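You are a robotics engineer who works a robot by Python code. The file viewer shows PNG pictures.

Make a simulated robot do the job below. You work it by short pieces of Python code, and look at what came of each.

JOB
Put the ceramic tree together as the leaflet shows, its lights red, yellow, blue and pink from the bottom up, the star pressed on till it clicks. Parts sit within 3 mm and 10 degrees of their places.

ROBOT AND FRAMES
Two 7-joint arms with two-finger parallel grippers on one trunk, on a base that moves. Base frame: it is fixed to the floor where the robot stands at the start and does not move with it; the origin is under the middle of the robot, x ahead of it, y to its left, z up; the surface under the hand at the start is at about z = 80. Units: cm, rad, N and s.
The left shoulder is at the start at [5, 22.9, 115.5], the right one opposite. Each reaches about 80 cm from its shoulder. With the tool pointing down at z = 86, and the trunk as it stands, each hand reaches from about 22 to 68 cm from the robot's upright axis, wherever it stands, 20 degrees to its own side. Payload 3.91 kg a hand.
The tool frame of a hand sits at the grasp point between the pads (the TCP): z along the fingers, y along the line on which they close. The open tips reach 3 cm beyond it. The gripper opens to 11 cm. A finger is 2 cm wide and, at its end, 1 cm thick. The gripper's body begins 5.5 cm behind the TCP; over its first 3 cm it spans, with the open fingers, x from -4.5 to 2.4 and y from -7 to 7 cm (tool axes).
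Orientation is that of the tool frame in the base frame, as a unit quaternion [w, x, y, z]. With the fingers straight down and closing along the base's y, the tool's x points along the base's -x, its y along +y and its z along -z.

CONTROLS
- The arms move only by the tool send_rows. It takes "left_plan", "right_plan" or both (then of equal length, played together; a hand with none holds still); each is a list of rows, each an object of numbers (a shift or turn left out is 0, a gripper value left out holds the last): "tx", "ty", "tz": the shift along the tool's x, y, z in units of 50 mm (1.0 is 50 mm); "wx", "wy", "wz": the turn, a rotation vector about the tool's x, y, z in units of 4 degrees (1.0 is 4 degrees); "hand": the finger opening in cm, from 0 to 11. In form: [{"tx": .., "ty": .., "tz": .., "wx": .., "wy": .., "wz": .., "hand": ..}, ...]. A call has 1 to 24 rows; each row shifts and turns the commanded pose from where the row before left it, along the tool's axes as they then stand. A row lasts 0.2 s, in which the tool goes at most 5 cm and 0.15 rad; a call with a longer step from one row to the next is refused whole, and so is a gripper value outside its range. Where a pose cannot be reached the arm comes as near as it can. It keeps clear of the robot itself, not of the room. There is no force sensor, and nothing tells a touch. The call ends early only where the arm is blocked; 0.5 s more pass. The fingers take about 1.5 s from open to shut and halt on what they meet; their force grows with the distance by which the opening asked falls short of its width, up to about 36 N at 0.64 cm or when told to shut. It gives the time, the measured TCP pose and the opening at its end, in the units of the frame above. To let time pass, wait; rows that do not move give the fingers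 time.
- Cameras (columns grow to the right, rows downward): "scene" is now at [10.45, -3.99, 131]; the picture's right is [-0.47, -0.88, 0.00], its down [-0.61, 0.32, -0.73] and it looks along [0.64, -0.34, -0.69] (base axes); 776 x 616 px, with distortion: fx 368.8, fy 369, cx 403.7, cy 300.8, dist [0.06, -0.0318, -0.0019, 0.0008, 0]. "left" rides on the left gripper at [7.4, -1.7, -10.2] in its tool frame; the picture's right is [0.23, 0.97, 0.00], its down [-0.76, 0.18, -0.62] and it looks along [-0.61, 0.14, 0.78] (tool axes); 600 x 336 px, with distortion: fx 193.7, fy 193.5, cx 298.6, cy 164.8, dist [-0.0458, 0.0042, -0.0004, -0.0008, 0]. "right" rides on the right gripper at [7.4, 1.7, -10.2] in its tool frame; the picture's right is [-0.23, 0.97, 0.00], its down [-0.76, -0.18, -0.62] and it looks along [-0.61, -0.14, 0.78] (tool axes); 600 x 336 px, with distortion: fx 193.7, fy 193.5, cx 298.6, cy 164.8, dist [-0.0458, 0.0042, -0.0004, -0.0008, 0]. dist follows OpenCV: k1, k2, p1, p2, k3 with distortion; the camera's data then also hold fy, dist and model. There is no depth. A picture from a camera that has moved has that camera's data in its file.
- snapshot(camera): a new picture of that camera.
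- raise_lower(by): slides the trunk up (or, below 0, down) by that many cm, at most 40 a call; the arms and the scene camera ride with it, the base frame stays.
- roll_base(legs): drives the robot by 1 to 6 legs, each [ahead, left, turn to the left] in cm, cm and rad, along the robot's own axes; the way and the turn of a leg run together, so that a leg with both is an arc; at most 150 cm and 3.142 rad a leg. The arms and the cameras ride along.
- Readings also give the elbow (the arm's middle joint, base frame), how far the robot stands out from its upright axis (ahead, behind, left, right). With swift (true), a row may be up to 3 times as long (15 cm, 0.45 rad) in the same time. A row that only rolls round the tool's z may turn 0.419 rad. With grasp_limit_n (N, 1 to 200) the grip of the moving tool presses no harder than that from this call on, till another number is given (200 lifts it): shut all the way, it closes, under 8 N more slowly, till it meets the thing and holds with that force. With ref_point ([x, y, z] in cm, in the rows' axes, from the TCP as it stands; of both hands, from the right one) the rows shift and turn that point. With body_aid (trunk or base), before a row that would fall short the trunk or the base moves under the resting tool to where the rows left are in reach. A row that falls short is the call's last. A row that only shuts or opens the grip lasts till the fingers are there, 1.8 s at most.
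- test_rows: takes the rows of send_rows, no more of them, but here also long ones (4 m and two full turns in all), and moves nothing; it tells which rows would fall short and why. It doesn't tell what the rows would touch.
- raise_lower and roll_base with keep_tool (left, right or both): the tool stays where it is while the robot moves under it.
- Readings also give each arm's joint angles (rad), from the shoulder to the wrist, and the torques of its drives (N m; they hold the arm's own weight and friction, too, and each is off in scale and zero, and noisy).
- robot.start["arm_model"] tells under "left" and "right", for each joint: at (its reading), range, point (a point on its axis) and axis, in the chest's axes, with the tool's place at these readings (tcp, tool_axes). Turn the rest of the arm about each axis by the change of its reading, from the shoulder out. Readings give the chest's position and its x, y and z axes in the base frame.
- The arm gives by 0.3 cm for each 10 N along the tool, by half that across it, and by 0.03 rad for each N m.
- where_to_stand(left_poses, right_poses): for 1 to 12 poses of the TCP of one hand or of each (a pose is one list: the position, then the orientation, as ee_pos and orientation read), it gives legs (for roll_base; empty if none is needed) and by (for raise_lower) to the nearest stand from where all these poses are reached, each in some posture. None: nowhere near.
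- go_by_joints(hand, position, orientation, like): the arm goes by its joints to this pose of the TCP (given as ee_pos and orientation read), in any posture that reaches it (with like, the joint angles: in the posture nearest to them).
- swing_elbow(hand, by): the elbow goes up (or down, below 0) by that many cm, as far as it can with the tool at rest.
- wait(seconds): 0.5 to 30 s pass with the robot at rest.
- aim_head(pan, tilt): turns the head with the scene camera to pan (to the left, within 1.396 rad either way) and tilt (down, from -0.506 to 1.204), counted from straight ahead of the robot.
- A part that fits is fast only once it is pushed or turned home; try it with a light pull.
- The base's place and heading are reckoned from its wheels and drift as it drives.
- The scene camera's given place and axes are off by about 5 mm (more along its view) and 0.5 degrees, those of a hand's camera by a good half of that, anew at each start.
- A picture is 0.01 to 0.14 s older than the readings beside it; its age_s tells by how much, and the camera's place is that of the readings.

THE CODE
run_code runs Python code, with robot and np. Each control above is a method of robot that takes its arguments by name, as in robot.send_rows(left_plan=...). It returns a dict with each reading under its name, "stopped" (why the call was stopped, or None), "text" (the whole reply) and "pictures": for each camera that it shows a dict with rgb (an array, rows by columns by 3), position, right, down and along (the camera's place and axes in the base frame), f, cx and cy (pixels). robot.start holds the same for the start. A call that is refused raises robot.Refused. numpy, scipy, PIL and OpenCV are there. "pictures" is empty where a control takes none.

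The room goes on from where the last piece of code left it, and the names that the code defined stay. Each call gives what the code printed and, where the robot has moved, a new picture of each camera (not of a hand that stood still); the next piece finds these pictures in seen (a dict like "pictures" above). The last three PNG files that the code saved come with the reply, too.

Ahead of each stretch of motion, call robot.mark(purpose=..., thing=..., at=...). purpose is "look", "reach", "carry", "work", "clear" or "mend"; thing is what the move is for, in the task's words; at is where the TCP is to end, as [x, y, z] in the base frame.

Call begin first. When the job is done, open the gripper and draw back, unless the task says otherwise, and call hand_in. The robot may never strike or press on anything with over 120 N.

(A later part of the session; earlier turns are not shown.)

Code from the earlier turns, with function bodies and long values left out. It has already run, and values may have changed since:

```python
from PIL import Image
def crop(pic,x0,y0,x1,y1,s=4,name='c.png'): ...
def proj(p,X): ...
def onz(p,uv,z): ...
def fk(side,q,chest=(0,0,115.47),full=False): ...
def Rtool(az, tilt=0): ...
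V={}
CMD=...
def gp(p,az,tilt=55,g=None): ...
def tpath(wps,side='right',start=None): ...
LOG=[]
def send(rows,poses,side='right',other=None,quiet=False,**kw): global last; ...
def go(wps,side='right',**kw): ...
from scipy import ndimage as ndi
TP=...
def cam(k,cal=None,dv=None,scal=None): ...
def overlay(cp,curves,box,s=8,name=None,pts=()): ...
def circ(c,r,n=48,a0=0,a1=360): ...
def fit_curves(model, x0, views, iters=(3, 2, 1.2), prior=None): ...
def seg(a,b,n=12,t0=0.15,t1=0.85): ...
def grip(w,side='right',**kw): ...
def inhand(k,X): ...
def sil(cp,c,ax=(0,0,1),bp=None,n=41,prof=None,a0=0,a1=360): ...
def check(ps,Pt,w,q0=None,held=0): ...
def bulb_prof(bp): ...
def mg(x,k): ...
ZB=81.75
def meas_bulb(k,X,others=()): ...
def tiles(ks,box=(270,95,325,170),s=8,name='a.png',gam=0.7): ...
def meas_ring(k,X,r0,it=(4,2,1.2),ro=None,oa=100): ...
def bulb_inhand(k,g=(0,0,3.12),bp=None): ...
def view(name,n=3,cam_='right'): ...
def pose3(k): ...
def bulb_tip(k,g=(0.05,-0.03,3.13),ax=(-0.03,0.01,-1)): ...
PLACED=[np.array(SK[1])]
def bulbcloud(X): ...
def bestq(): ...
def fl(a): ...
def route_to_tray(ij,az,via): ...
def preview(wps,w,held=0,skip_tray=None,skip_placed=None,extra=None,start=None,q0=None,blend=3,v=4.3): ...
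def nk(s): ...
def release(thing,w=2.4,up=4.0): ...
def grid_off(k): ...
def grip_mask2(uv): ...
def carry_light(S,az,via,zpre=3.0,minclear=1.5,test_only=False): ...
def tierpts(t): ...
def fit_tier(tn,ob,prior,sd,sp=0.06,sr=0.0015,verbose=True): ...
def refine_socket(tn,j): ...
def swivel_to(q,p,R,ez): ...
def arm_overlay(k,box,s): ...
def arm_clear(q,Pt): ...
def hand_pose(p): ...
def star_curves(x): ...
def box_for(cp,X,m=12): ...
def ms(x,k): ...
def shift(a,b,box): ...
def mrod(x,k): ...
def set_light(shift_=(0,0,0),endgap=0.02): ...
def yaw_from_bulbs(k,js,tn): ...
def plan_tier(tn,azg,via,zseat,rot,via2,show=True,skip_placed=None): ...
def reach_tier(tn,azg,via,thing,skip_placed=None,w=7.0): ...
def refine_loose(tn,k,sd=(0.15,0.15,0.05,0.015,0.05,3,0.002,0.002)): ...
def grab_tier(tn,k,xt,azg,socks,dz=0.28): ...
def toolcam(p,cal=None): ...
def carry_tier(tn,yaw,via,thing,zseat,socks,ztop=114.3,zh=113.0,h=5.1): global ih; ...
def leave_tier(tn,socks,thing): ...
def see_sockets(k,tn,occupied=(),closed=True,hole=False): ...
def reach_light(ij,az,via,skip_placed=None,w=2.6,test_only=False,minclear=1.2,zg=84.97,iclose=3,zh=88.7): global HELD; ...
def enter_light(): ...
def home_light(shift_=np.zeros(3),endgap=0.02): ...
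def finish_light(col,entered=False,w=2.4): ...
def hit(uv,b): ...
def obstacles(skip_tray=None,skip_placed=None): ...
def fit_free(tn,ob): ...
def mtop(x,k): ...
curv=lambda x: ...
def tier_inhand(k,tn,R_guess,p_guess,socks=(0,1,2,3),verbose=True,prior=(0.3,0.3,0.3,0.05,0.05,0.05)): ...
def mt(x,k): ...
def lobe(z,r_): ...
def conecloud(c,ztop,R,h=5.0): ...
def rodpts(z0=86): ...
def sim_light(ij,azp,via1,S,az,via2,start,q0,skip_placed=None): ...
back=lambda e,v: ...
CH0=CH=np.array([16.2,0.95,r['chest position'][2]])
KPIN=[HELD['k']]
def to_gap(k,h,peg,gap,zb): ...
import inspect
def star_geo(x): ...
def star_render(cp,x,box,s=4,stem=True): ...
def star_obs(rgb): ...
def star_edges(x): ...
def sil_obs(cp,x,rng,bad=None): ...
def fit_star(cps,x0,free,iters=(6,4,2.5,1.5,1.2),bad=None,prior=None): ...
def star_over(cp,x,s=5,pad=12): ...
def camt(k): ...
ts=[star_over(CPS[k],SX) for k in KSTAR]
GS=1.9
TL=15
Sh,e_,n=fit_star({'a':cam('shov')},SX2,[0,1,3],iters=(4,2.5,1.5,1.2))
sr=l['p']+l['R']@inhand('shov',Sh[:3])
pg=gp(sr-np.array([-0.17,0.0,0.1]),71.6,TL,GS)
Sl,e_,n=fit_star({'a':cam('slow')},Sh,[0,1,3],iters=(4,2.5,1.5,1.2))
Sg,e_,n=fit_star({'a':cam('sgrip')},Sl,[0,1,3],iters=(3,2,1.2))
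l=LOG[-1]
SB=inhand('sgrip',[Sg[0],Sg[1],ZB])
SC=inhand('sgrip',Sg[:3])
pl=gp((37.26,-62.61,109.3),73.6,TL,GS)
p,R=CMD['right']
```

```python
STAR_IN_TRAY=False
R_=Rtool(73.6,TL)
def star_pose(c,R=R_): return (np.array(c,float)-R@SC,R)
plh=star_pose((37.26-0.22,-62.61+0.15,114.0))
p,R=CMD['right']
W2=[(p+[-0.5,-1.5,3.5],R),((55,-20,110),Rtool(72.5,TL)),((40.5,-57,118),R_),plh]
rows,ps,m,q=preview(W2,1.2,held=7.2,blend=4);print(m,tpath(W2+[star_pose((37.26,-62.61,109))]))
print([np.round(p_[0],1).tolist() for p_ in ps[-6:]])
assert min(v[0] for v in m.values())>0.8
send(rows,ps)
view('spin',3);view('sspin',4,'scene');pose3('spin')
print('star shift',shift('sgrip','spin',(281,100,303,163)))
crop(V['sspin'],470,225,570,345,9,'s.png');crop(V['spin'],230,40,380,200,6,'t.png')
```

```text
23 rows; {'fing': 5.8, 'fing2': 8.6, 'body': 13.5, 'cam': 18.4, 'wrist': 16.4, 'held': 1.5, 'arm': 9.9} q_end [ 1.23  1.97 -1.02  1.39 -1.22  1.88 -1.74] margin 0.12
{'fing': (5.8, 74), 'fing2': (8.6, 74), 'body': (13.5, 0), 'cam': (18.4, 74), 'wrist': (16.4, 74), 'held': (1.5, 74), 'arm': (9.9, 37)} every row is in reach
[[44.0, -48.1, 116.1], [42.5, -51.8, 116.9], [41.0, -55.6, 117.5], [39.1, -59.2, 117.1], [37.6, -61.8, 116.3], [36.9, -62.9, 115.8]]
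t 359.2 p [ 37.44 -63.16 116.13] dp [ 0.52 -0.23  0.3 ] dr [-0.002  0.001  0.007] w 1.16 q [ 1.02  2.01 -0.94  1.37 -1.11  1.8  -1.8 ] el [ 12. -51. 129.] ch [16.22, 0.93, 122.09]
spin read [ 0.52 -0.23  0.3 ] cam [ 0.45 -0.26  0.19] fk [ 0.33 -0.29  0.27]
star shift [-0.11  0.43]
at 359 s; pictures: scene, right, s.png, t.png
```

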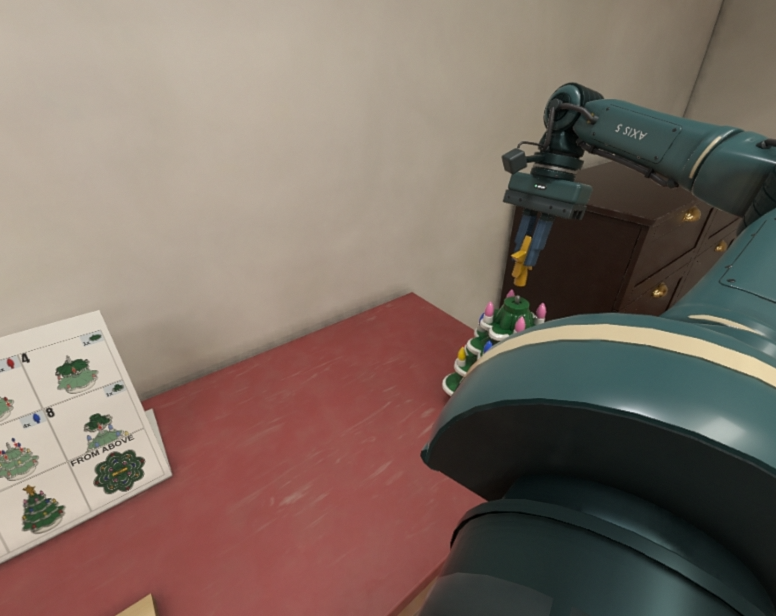

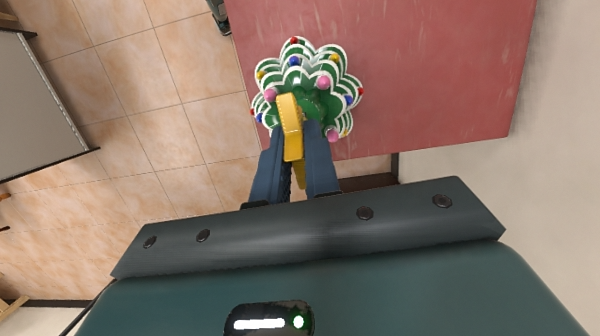

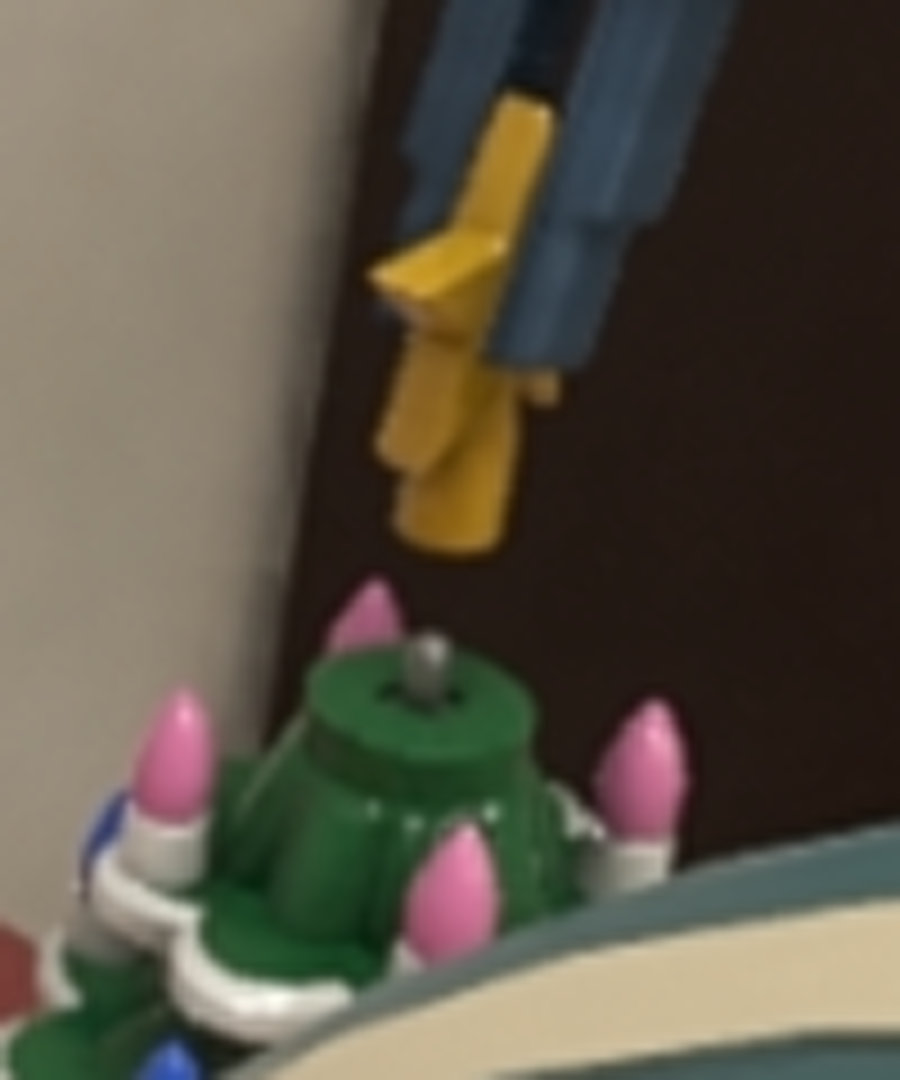

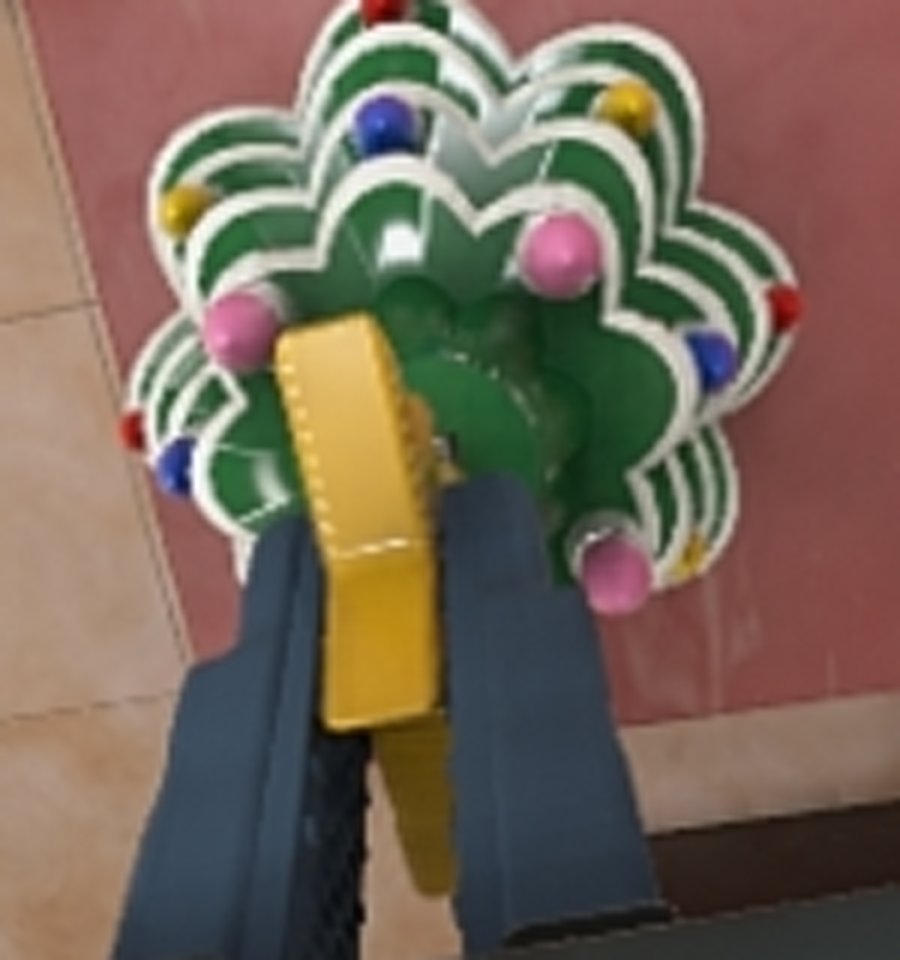

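```python
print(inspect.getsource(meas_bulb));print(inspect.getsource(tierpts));print(TP['T4p'] if 'T4p' in TP else TP.keys())
# hub circle + pin in the close top views
def hub_model(x,k,a0=0,a1=360): return [(circ([x[0],x[1],105.7],x[2],65,a0,a1),dict(thr=3))]
for k in KPIN:
    cp=dict(cam(k),mask=False)
    xh,e_,n=fit_curves(hub_model,[37.26,-62.61,2.0],{'v':cp},(4,2,1.2))
    xp,e2,n2=fit_curves(lambda x,_:[(circ([x[0],x[1],106.95],x[2],25),dict(w=(.33,.33,.33),sign=-1,thr=8))],[xh[0],xh[1],0.2],{'v':cp},(3,2,1.2))
    print(k,xh,round(e_,2),n,'pin top',xp,round(e2,2),n2,'diff',(xp-xh)[:2].round(3))
    ts_=overlay(cp,[(circ([xh[0],xh[1],105.7],xh[2]),(255,0,0)),(circ([xp[0],xp[1],106.95],xp[2]),(0,0,255)),(circ([xh[0],xh[1],105.7],0.4),(255,255,0))],(235,35,325,130),5)
    ts=[ts_] if k==KPIN[0] else ts+[ts_]
Image.fromarray(np.hstack(ts)).save('p.png')
```

```text
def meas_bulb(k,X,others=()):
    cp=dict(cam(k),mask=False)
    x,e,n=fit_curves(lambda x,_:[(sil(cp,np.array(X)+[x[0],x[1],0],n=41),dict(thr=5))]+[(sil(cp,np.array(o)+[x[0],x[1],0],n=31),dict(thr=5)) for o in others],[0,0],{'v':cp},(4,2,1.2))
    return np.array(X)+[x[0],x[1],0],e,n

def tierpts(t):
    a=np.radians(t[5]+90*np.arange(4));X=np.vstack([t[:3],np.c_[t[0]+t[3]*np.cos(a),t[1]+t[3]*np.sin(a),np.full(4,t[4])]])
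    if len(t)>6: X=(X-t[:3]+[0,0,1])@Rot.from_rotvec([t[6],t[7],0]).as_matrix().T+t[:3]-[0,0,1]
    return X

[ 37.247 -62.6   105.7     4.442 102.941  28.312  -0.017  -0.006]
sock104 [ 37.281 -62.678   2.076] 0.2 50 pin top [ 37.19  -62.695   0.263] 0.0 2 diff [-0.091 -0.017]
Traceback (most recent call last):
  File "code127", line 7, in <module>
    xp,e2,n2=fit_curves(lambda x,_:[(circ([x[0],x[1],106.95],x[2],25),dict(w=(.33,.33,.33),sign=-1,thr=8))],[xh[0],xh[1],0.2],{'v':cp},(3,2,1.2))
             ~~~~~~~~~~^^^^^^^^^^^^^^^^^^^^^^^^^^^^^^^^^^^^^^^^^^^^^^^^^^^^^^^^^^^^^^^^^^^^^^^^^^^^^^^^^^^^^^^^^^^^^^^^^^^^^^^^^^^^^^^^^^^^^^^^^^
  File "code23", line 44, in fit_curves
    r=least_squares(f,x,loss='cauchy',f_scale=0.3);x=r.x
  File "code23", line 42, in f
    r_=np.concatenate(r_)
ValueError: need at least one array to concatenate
at 359 s; pictures: none, as the robot has not moved
```

```python
ts=[];HP={}
for k in KPIN:
    cp=dict(cam(k),mask=False)
    xh,e_,n=fit_curves(hub_model,[37.26,-62.61,2.07],{'v':cp},(4,2,1.2))
    # bright top of pin: centroid
    uv=proj(cp,np.array([xh[0],xh[1],106.95]))[0];u,v=np.round(uv).astype(int);g=cp['rgb'][v-6:v+7,u-6:u+7].astype(float).mean(2)
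    lab,nl=ndi.label(g>170);j=lab[6,6];w_=np.clip(g-120,0,80)*ndi.binary_dilation(lab==j);c=np.array(ndi.center_of_mass(w_))[::-1]+[u-6,v-6]
    Xp=onz(cp,c,106.95);Xp=np.ravel(Xp)
    HP[k]=(xh,Xp,c)
    print(k,xh,round(e_,2),n,'pin top',Xp,'diff',(Xp-xh)[:2].round(3),'cam dir',((xh[:2]-cp['position'][:2])/(cp['position'][2]-106)).round(2))
    ts.append(overlay(cp,[(circ([xh[0],xh[1],105.7],xh[2]),(255,0,0)),(circ(Xp,0.22),(0,0,255)),(circ([xh[0],xh[1],105.7],0.4),(255,255,0))],(235,35,325,130),5))
Image.fromarray(np.hstack(ts)).save('p.png')
cp=dict(cam('spin'),mask=False)
uvs=proj(cp,circ([37.26,-62.61,105.7],2.07,13));print(uvs.round())
Bs=[]
for i in (15,14,12):
    X,e_,n=meas_bulb('spin',PLACED[i]);print(i,(X-PLACED[i]).round(3),round(e_,2),n)
for i in range(12):
    try:X,e_,n=meas_bulb('spin',PLACED[i]);print(i,(X-PLACED[i]).round(3),round(e_,2),n,proj(cp,PLACED[i]).round())
    except ValueError: pass
Image.fromarray(overlay(cp,[(circ([37.26,-62.61,105.7],2.07),(255,0,0))]+[(sil(cp,X),(0,255,255)) for X in PLACED[12:]],(250,50,360,160),9)).save('s.png')
```

```text
sock104 [ 37.28  -62.677   2.076] 0.2 50 pin top [ 37.227 -62.602 106.95 ] diff [-0.053  0.075] cam dir [-0.25  0.02]
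rel107 [ 37.297 -62.694   2.061] 0.31 54 pin top [ 37.227 -62.596 106.95 ] diff [-0.07   0.098] cam dir [-0.32  0.02]
sock111 [ 37.286 -62.621   2.015] 0.25 62 pin top [ 37.256 -62.585 106.95 ] diff [-0.03   0.037] cam dir [0.   0.24]
rel114 [ 37.316 -62.64    1.998] 0.17 54 pin top [ 37.273 -62.58  106.95 ] diff [-0.042  0.06 ] cam dir [0.02 0.31]
[[316. 109.]
 [310. 102.]
 [300.  99.]
 [290. 101.]
 [284. 108.]
 [281. 118.]
 [284. 127.]
 [290. 134.]
 [299. 136.]
 [308. 134.]
 [315. 128.]
 [318. 119.]
 [316. 109.]]
15 [-0.057  0.001  0.   ] 0.29 29
14 [ 0.022 -0.109  0.   ] 0.32 33
12 [ 0.13  -0.092  0.   ] 0.2 35
0 [ 0.149 -0.181  0.   ] 0.28 33 [[294.  42.]]
2 [-0.166 -0.039  0.   ] 0.24 33 [[358.  90.]]
3 [-0.06   0.016  0.   ] 0.36 25 [[255. 112.]]
4 [ 0.137 -0.114  0.   ] 0.36 29 [[342. 130.]]
5 [ 0.184 -0.626  0.   ] 0.41 20 [[280. 142.]]
6 [0.202 0.108 0.   ] 0.55 32 [[333.  59.]]
7 [-0.126  0.441  0.   ] 0.33 34 [[262.  76.]]
8 [-0.68   0.189  0.   ] 0.41 13 [[311. 148.]]
9 [-0.005 -0.113  0.   ] 0.26 31 [[346.  99.]]
10 [0.069 0.168 0.   ] 0.28 32 [[293.  62.]]
11 [0.197 0.061 0.   ] 0.3 25 [[262. 117.]]
at 359 s; pictures: p.png, s.png
```

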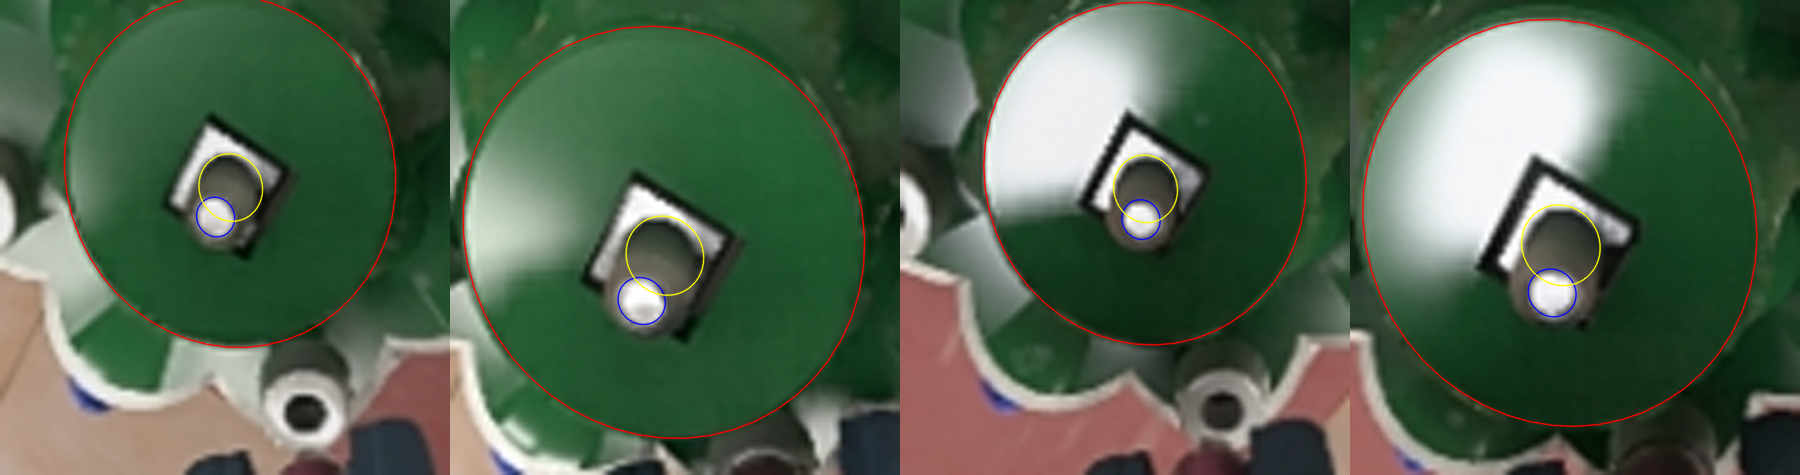

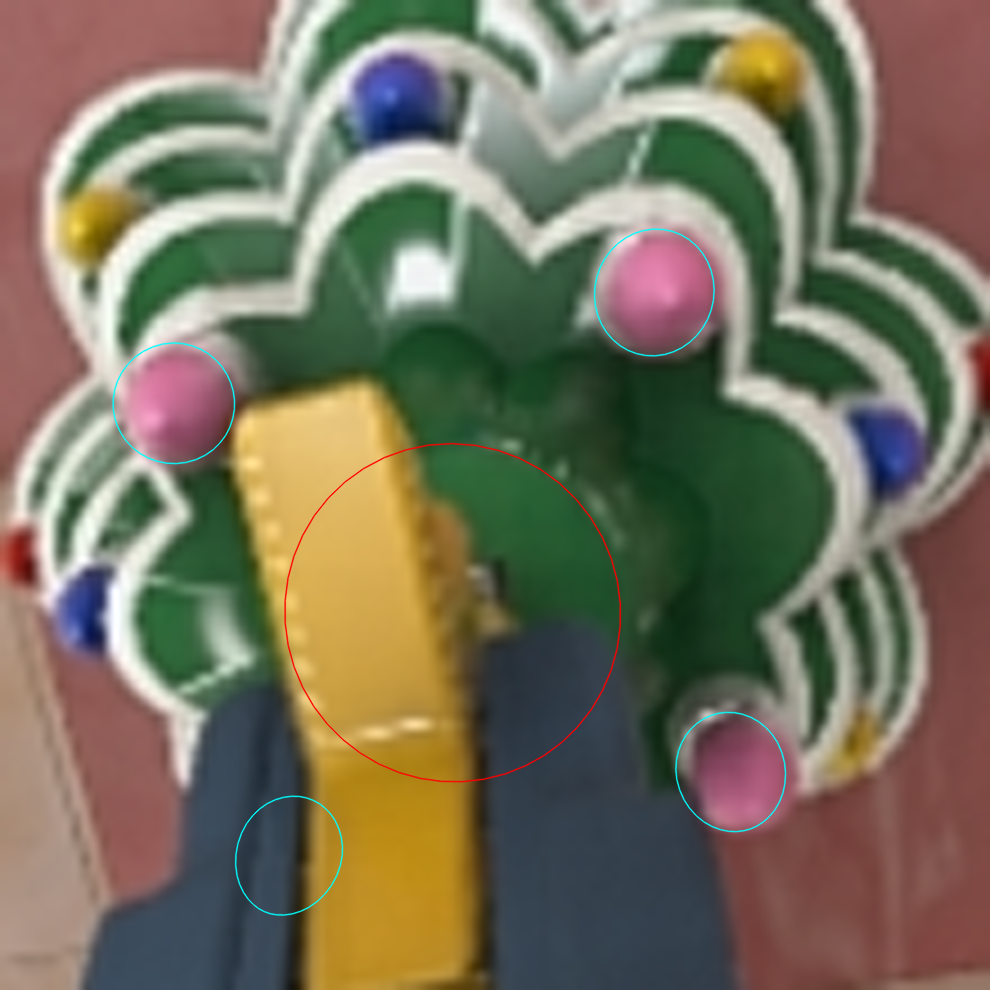

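```python
PIN=np.array([37.27,-62.645,106.95])
def stem_sil(cp,c,r,h0,h1,ax=np.array([0,0,1.])):
    d=c-cp['position'];az=np.degrees(np.arctan2(d[1],d[0]));n_=np.array([-np.sin(np.radians(az)),np.cos(np.radians(az)),0])
    return circ(c,r,21,az+105,az+255),seg(c+n_*r+ax*h0,c+n_*r+ax*h1,8,0,1),seg(c-n_*r+ax*h0,c-n_*r+ax*h1,8,0,1),n_
def scene_meas(ks,kh,L0=4.7,show=True,pin=True,dref=None):
    cp=cam(ks);pos,R=V[kh]['hp'];ax=R@UPH;c0=pos+R@SC
    d=PIN-cp['position'];az=np.degrees(np.arctan2(d[1],d[0]));n_=np.array([-np.sin(np.radians(az)),np.cos(np.radians(az)),0])
    def mh(x,_):
        c=np.array([PIN[0],PIN[1],105.7])+n_*x[0]+[0,0,x[1]]
        a,b,c2,_n=stem_sil(cp,c,x[2],-0.6,-0.1)
        return [(circ(c,x[2],21,az+110,az+250),dict(thr=2)),(circ(c,x[2],9,az-85,az-30),dict(thr=2)),(circ(c,x[2],9,az+50,az+85),dict(thr=2)),(b,dict(thr=2)),(c2,dict(thr=2))]
    xh,eh,nh=fit_curves(mh,[0,0,2.04] if dref is None else dref,{'v':cp},(4,2,1.2))
    def ms(x,_):
        c=c0-ax*x[1]+n_*x[0];a,b,c2,_n=stem_sil(cp,c,x[2],0.15,0.7,ax);return [(a,dict(thr=4)),(b,dict(thr=4)),(c2,dict(thr=4))]
    xs,es,ns=fit_curves(ms,[xh[0],L0-xh[1],0.98],{'v':cp},(4,2,1.2))
    cs=c0-ax*xs[1]+n_*xs[0];ch=np.array([PIN[0],PIN[1],105.7])+n_*xh[0]+[0,0,xh[1]]
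    print('hub',xh.round(3),round(eh,2),nh,'stem',xs.round(3),round(es,2),ns,'| stem-hub lateral %.3f gap %.3f L %.3f'%((cs-ch)@n_,cs[2]-ch[2],xs[1]+xh[1]),'n',n_.round(2))
    if show: overlay(cp,[(C,(0,255,255)) for C,_ in mh(xh,0)+ms(xs,0)]+[(circ(ch+[0,0,1.25],0.22),(255,0,0)),(circ(ch,0.4),(255,0,0))],(495,255,545,320),16,'s.png')
    return xh,xs
UPH=V['sgrip']['hp'][1].T@np.array([0,0,1.]);print('up in hand',UPH)
xh0,xs0=scene_meas('sspin','spin')
pos,R=V['spin']['hp'];ax=R@UPH;print('star axis',ax,'centre',pos+R@SC,'foot',pos+R@SC-ax*4.7,'minus pin',pos+R@SC-ax*4.7-PIN)
```

```text
up in hand [ 0.257  0.002 -0.966]
hub [ 0.078 -0.04   2.125] 0.11 54 stem [0.025 4.921 0.948] 0.07 37 | stem-hub lateral 0.114 gap 3.687 L 4.880 n [0.97 0.22 0.  ]
star axis [0.002 0.001 1.   ] centre [ 37.469 -62.721 114.268] foot [ 37.46  -62.726 109.568] minus pin [ 0.19  -0.081  2.618]
at 359 s; pictures: s.png
```

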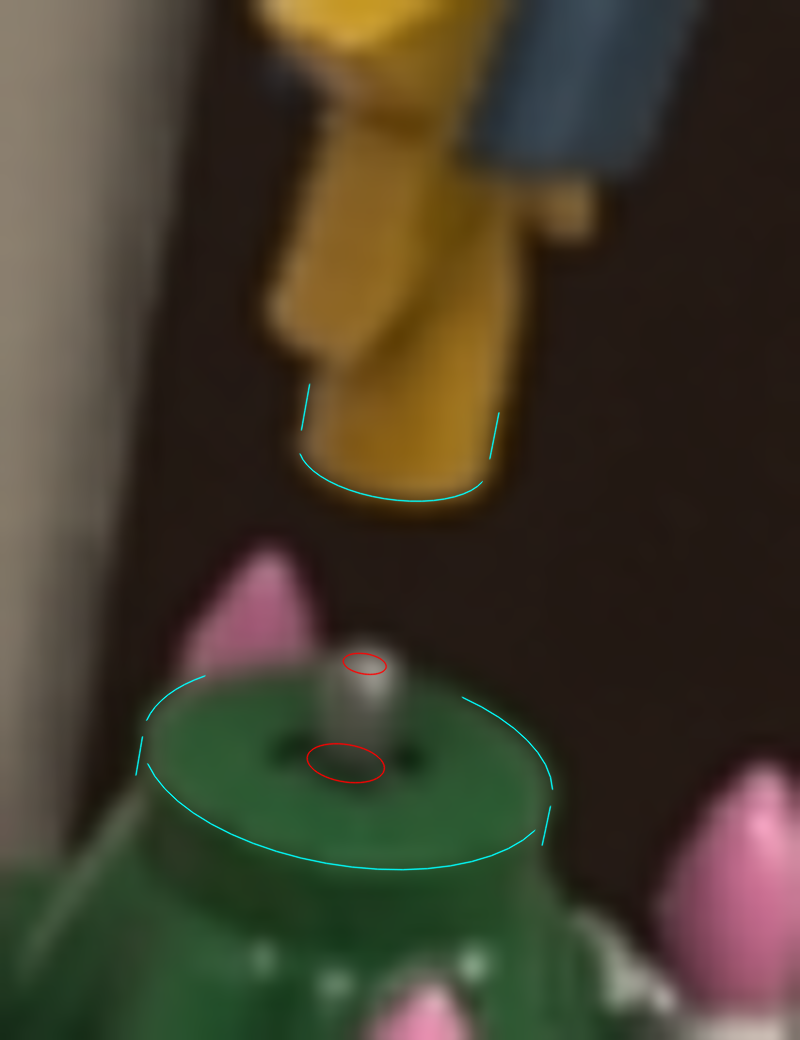

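```python
LS=4.88
def pin_meas(k,show=None):
    cp=dict(cam(k),mask=False);ds=[]
    for i in (15,14,12):
        try:
            X,e_,n=meas_bulb(k,PLACED[i]);ds.append((X-PLACED[i])[:2])
        except ValueError: ds.append([np.nan]*2)
    return np.array(ds)
D0=pin_meas('spin')
p,R=CMD['right']
go([(p+[-0.02,0.02,-1.8],R)],v=0.9)
view('snear',3);view('ssnear',4,'scene');pose3('snear')
D1=pin_meas('snear');print((D1-D0).round(3))
xh1,xs1=scene_meas('ssnear','snear',LS,dref=xh0)
pos,R=V['snear']['hp'];ax=R@UPH;print('star axis',ax,'foot minus pin',pos+R@SC-ax*LS-PIN)
print('star shift',shift('spin','snear',(281,100,303,163)))
crop(V['snear'],240,40,370,180,7,'t.png')
```

```text
t 360.3 p [ 37.19 -63.16 114.32] dp [ 0.29 -0.25  0.29] dr [-0.002  0.001  0.007] w 1.16 q [ 1.03  2.02 -1.01  1.4  -1.1   1.74 -1.81] el [ 11. -51. 129.] ch [16.21, 0.93, 122.09]
snear read [ 0.29 -0.25  0.29] cam [ 0.31 -0.2   0.24] fk [ 0.17 -0.25  0.21]
[[-0.082  0.039]
 [-0.094 -0.012]
 [-0.089 -0.015]]
hub [ 0.077 -0.05   2.137] 0.17 53 stem [0.056 4.952 0.893] 0.08 34 | stem-hub lateral -0.041 gap 1.861 L 4.901 n [0.97 0.22 0.  ]
star axis [0.002 0.001 1.   ] foot minus pin [-0.011 -0.04   0.633]
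star shift [-0.04  0.  ]
at 360 s; pictures: scene, right, s.png, t.png
```

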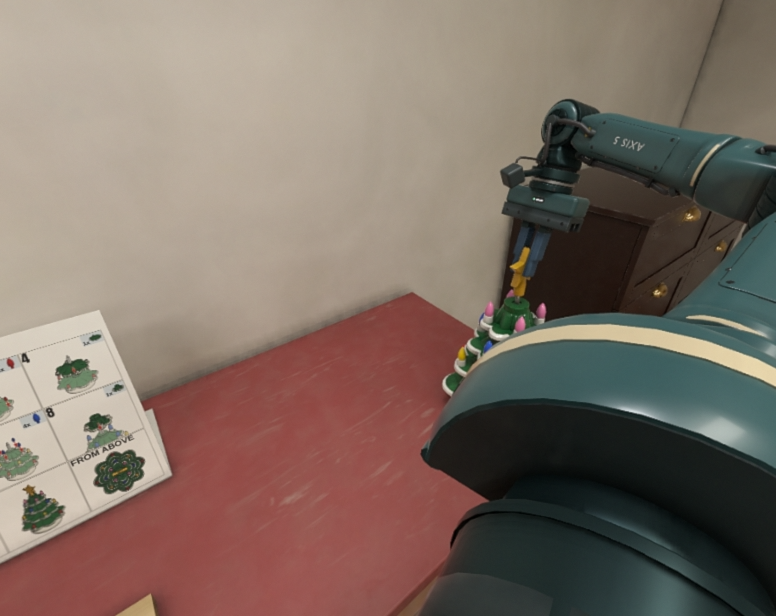

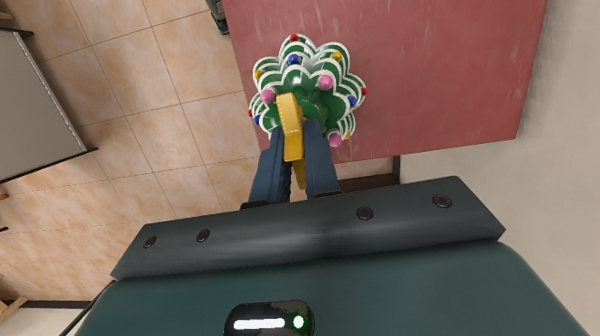

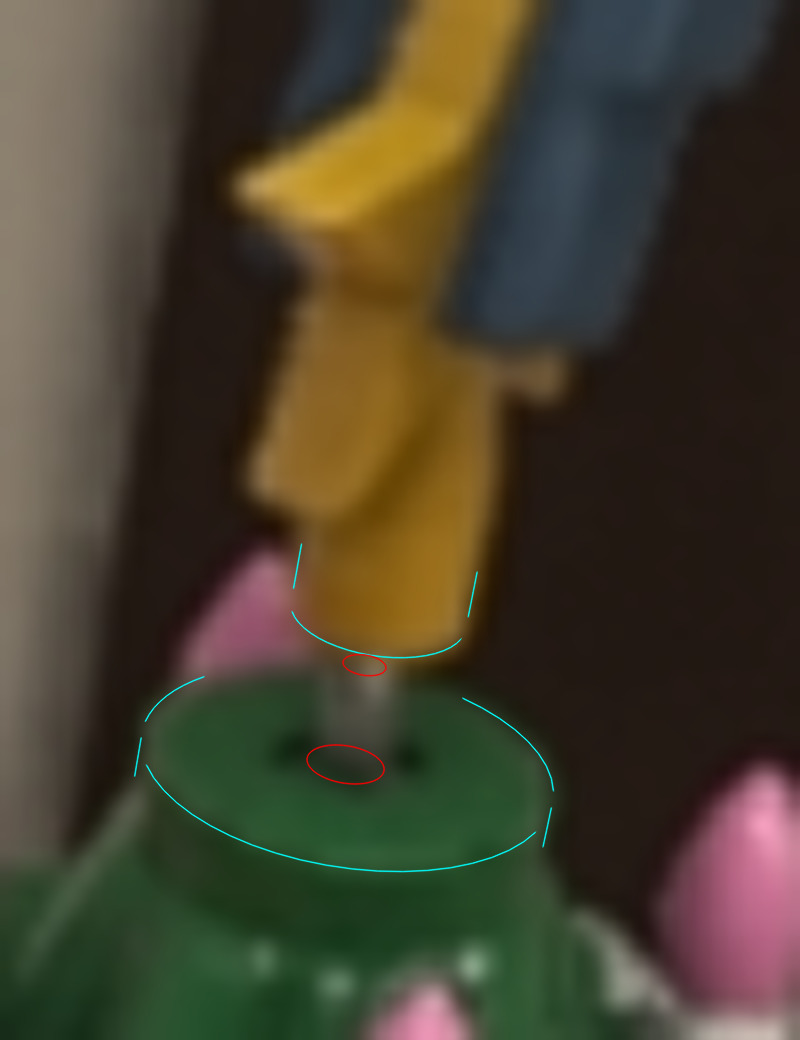

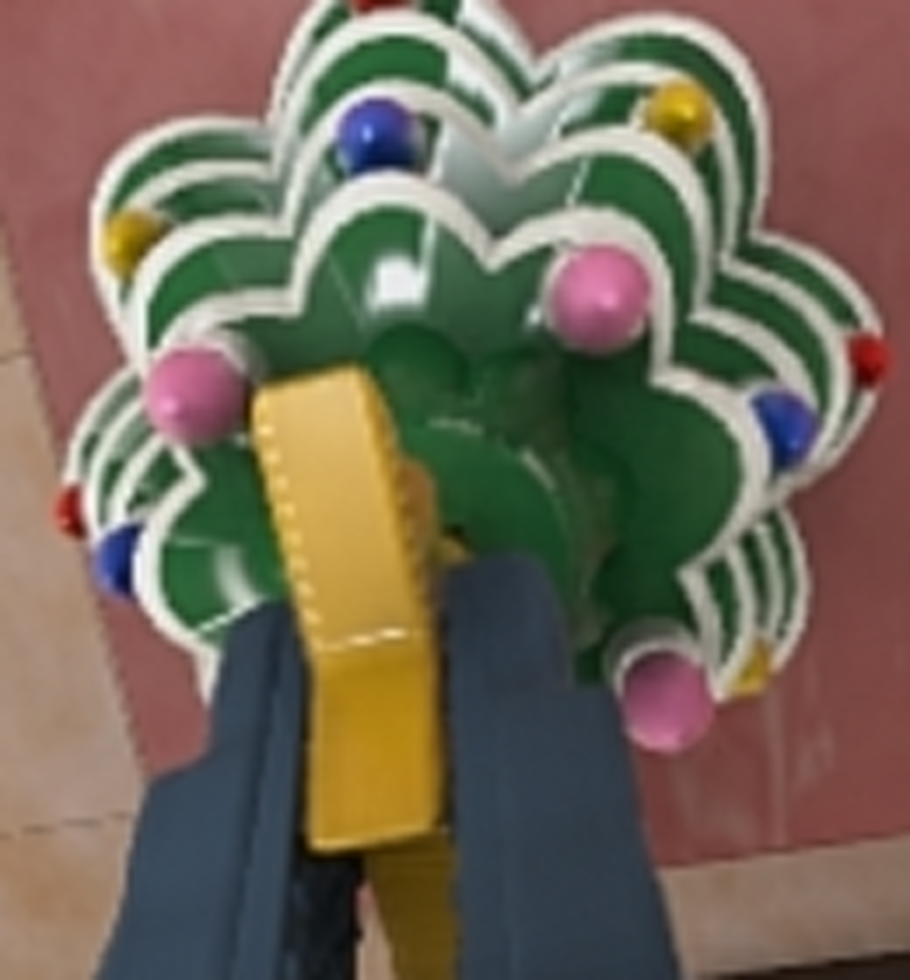

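```python
def jac_force(l,l0):
    q=l['q'];p0,R0=fk('right',q,CH0);J=[]
    for i in range(7):
        d=np.zeros(7);d[i]=1e-4;p1,R1=fk('right',q+d,CH0);f0=p0+R0@(SC-UPH*LS);f1=p1+R1@(SC-UPH*LS);J.append((f1-f0)/1e-4/100)
    J=np.array(J);return np.linalg.lstsq(J,l['tq']-l0['tq'],rcond=None)[0]
L_free=LOG[-1]
def star_state(name,L0=None):
    view(name,3);view('s'+name,4,'scene');pose3(name)
    pos,R=V[name]['hp'];ax=R@UPH;ft=pos+R@SC-ax*LS
    print('foot xy off',(ft-PIN)[:2].round(2),'foot above hub %.2f'%(ft[2]-105.7),'cmd foot %.2f'%((CMD['right'][0]+CMD['right'][1]@(SC-UPH*LS))[2]-105.7),'axis',ax.round(3))
    print('dtq',(LOG[-1]['tq']-L_free['tq']).round(1),'F',jac_force(LOG[-1],L_free).round(1),'star shift',shift('snear',name,(281,100,303,163)))
    return scene_meas('s'+name,name,LS,dref=xh0)
robot.mark(purpose="work",thing="star",at=fl(star_pose((37.27,-62.64,110.58))[0]))
p,R=CMD['right']
go([(p+[-0.02,0.04,-1.25],R)],v=0.45)
star_state('sin');print(pin_meas('sin')-D0)
```

```text
t 361.8 p [ 37.2  -63.11 112.92] dp [ 0.32 -0.24  0.14] dr [-0.005  0.002  0.007] w 1.16 q [ 1.04  2.03 -1.06  1.42 -1.1   1.7  -1.82] el [ 12. -50. 129.] ch [16.22, 0.93, 122.09]
sin read [ 0.32 -0.24  0.14] cam [ 0.27 -0.15  0.14] fk [ 0.19 -0.23  0.1 ]
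foot xy off [-0.02  0.02] foot above hub 0.51 cmd foot 0.37 axis [0.001 0.003 1.   ]
dtq [ 0.  -0.1 -0.2 -0.1  0.   0.   0. ] F [ 0.  -0.1 -0.4] star shift [-0.04  0.01]
hub [ 0.091 -0.095  2.159] 0.19 53 stem [0.088 4.916 0.899] 0.03 36 | stem-hub lateral -0.021 gap 0.570 L 4.821 n [0.97 0.22 0.  ]
[[ 0.082 -0.08 ]
 [-0.096  0.01 ]
 [-0.06  -0.019]]
at 362 s; pictures: scene, right, s.png
```

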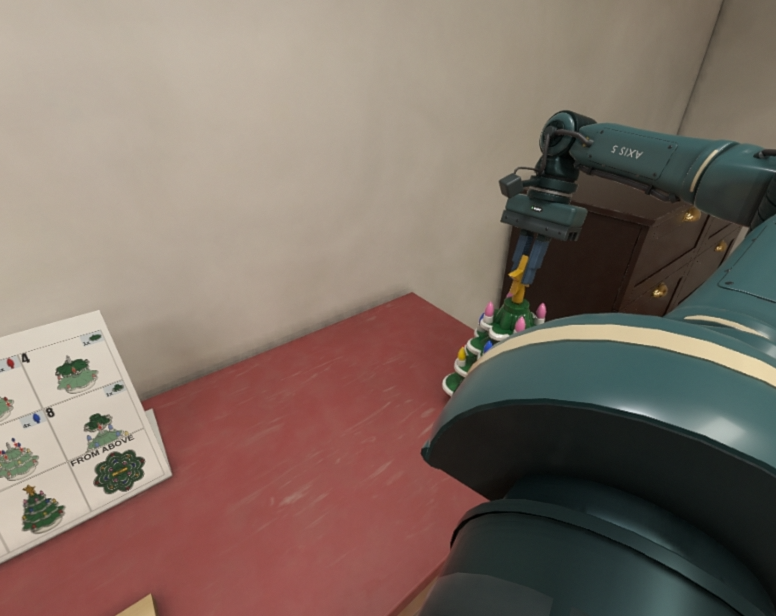

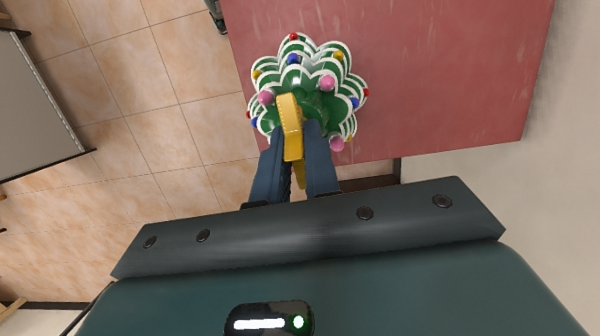

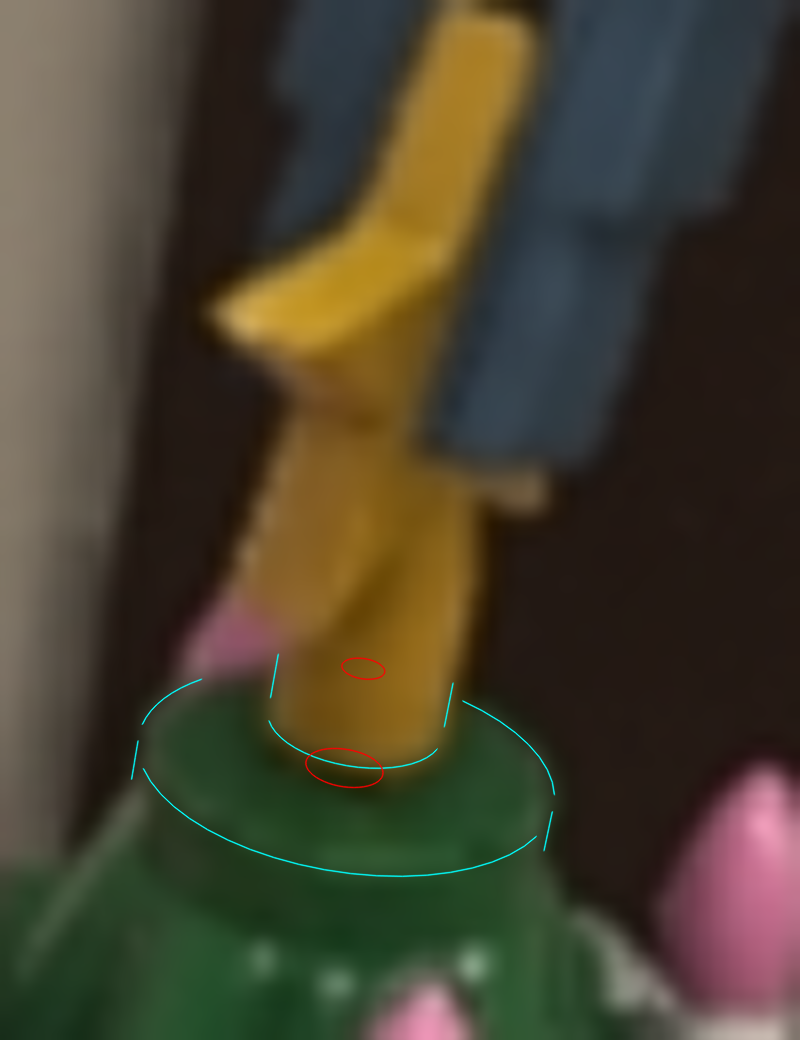

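```python
L_free=LOG[-1];P_in=CMD['right'][0].copy()
p,R=CMD['right']
go([(p+[0,0,-1.1],R)],v=0.25)
star_state('sp1');print(pin_meas('sp1')-D0)
```

```text
t 363.1 p [ 37.15 -63.21 112.66] dp [ 0.27 -0.34  0.98] dr [-0.004 -0.002  0.004] w 1.16 q [ 1.04  2.03 -1.08  1.41 -1.1   1.68 -1.82] el [ 11. -51. 129.] ch [16.24, 0.98, 122.12]
sp1 read [ 0.27 -0.34  0.98] cam [ 0.18 -0.21  0.88] fk [ 0.15 -0.37  0.77]
foot xy off [-0.06 -0.07] foot above hub 0.17 cmd foot -0.73 axis [-0.001  0.001  1.   ]
dtq [-2.9 -3.6 -5.8  2.1 -0.5  0.3 -0.1] F [ -1.5   2.9 -17.6] star shift [-0.03  0.05]
hub [ 0.084 -0.096  2.142] 0.18 52 stem [0.124 4.927 0.908] 0.1 37 | stem-hub lateral -0.034 gap 0.224 L 4.831 n [0.97 0.22 0.  ]
[[-0.111 -0.021]
 [-0.244  0.145]
 [-0.184  0.026]]
at 363 s; pictures: scene, right, s.png
```

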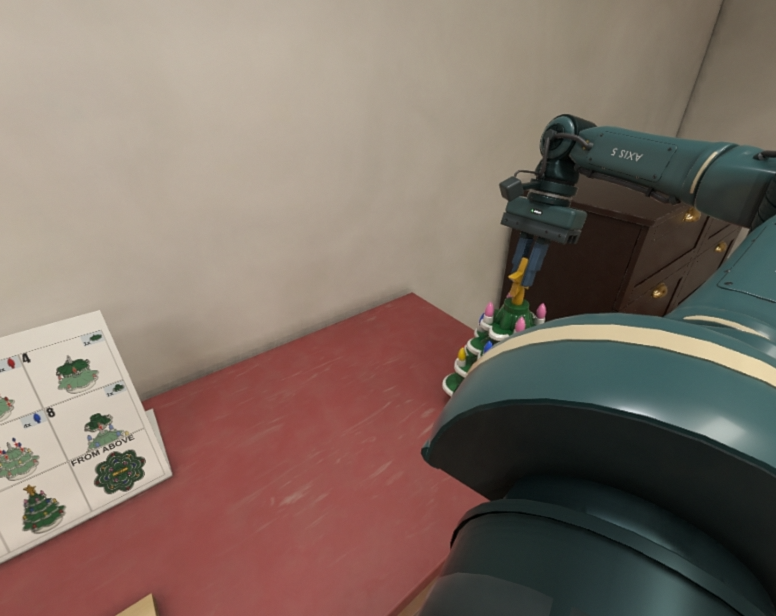

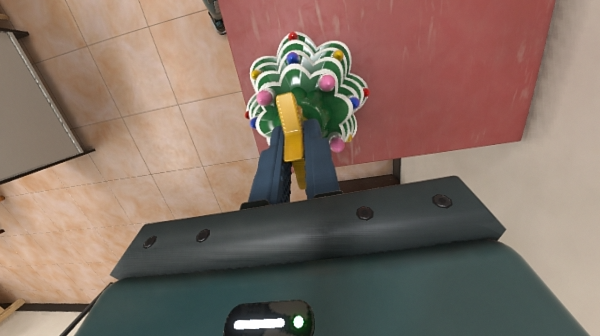

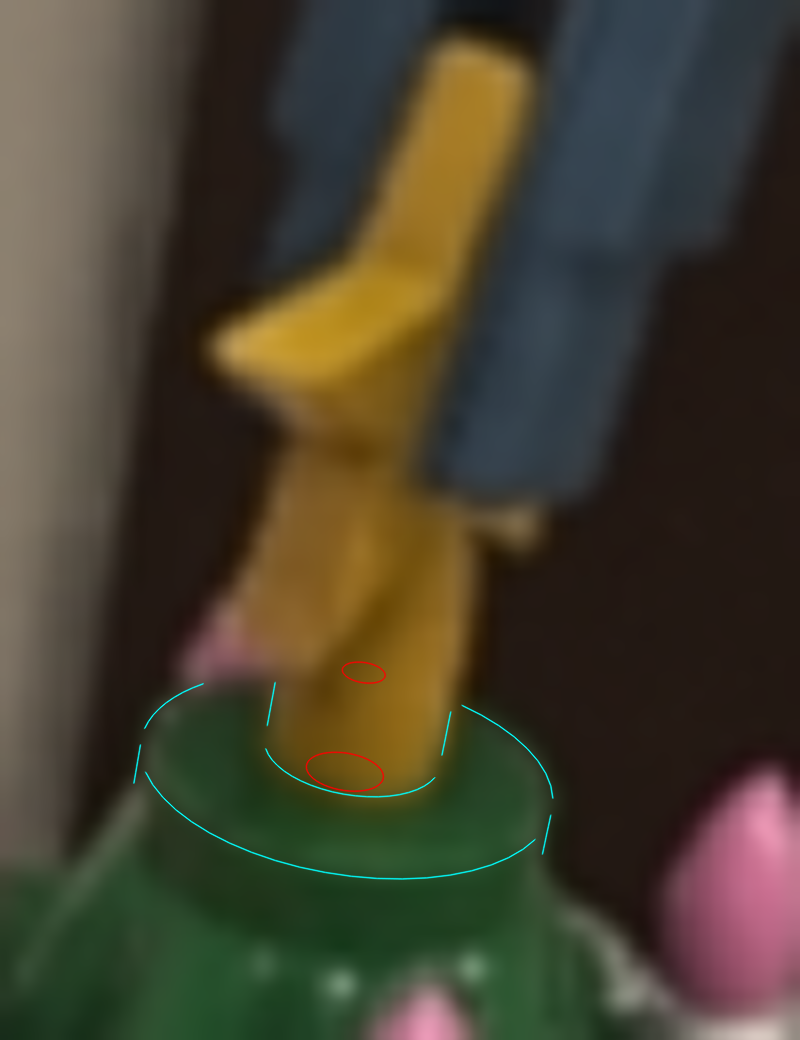

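```python
p,R=CMD['right']
go([(p+[0.01,0.03,-0.55],R)],v=0.2)
star_state('sp2');print(pin_meas('sp2')-D0)
print('tier in hand picture shift',shift('sp1','sp2',(305,60,350,110)), 'sin->sp1',shift('sin','sp1',(305,60,350,110)))
tiles(['ssin','ssp1','ssp2'],(495,245,550,325),9,'t.png',gam=0.8)
```

```text
t 364.2 p [ 37.15 -63.2  112.66] dp [ 0.26 -0.36  1.53] dr [-0.005 -0.005  0.002] w 1.16 q [ 1.04  2.03 -1.08  1.41 -1.1   1.68 -1.82] el [ 11. -50. 129.] ch [16.16, 1.28, 122.14]
sp2 read [ 0.26 -0.36  1.53] cam [ 0.17 -0.23  1.43] fk [ 0.21 -0.45  1.23]
foot xy off [-0.03 -0.08] foot above hub 0.15 cmd foot -1.28 axis [-0.003  0.001  1.   ]
dtq [-4.7 -7.2 -8.8  3.2 -0.6  0.4 -0. ] F [ -0.1   5.  -29.3] star shift [0.01 0.13]
hub [ 0.389 -0.001  2.435] 0.17 43 stem [0.077 4.903 0.911] 0.13 37 | stem-hub lateral -0.357 gap 0.129 L 4.902 n [0.97 0.22 0.  ]
[[ 0.039 -0.129]
 [-0.2    0.152]
 [-0.103 -0.041]]
tier in hand picture shift [-0.25  0.02] sin->sp1 [-0.05 -0.14]
at 364 s; pictures: scene, s.png, t.png
```

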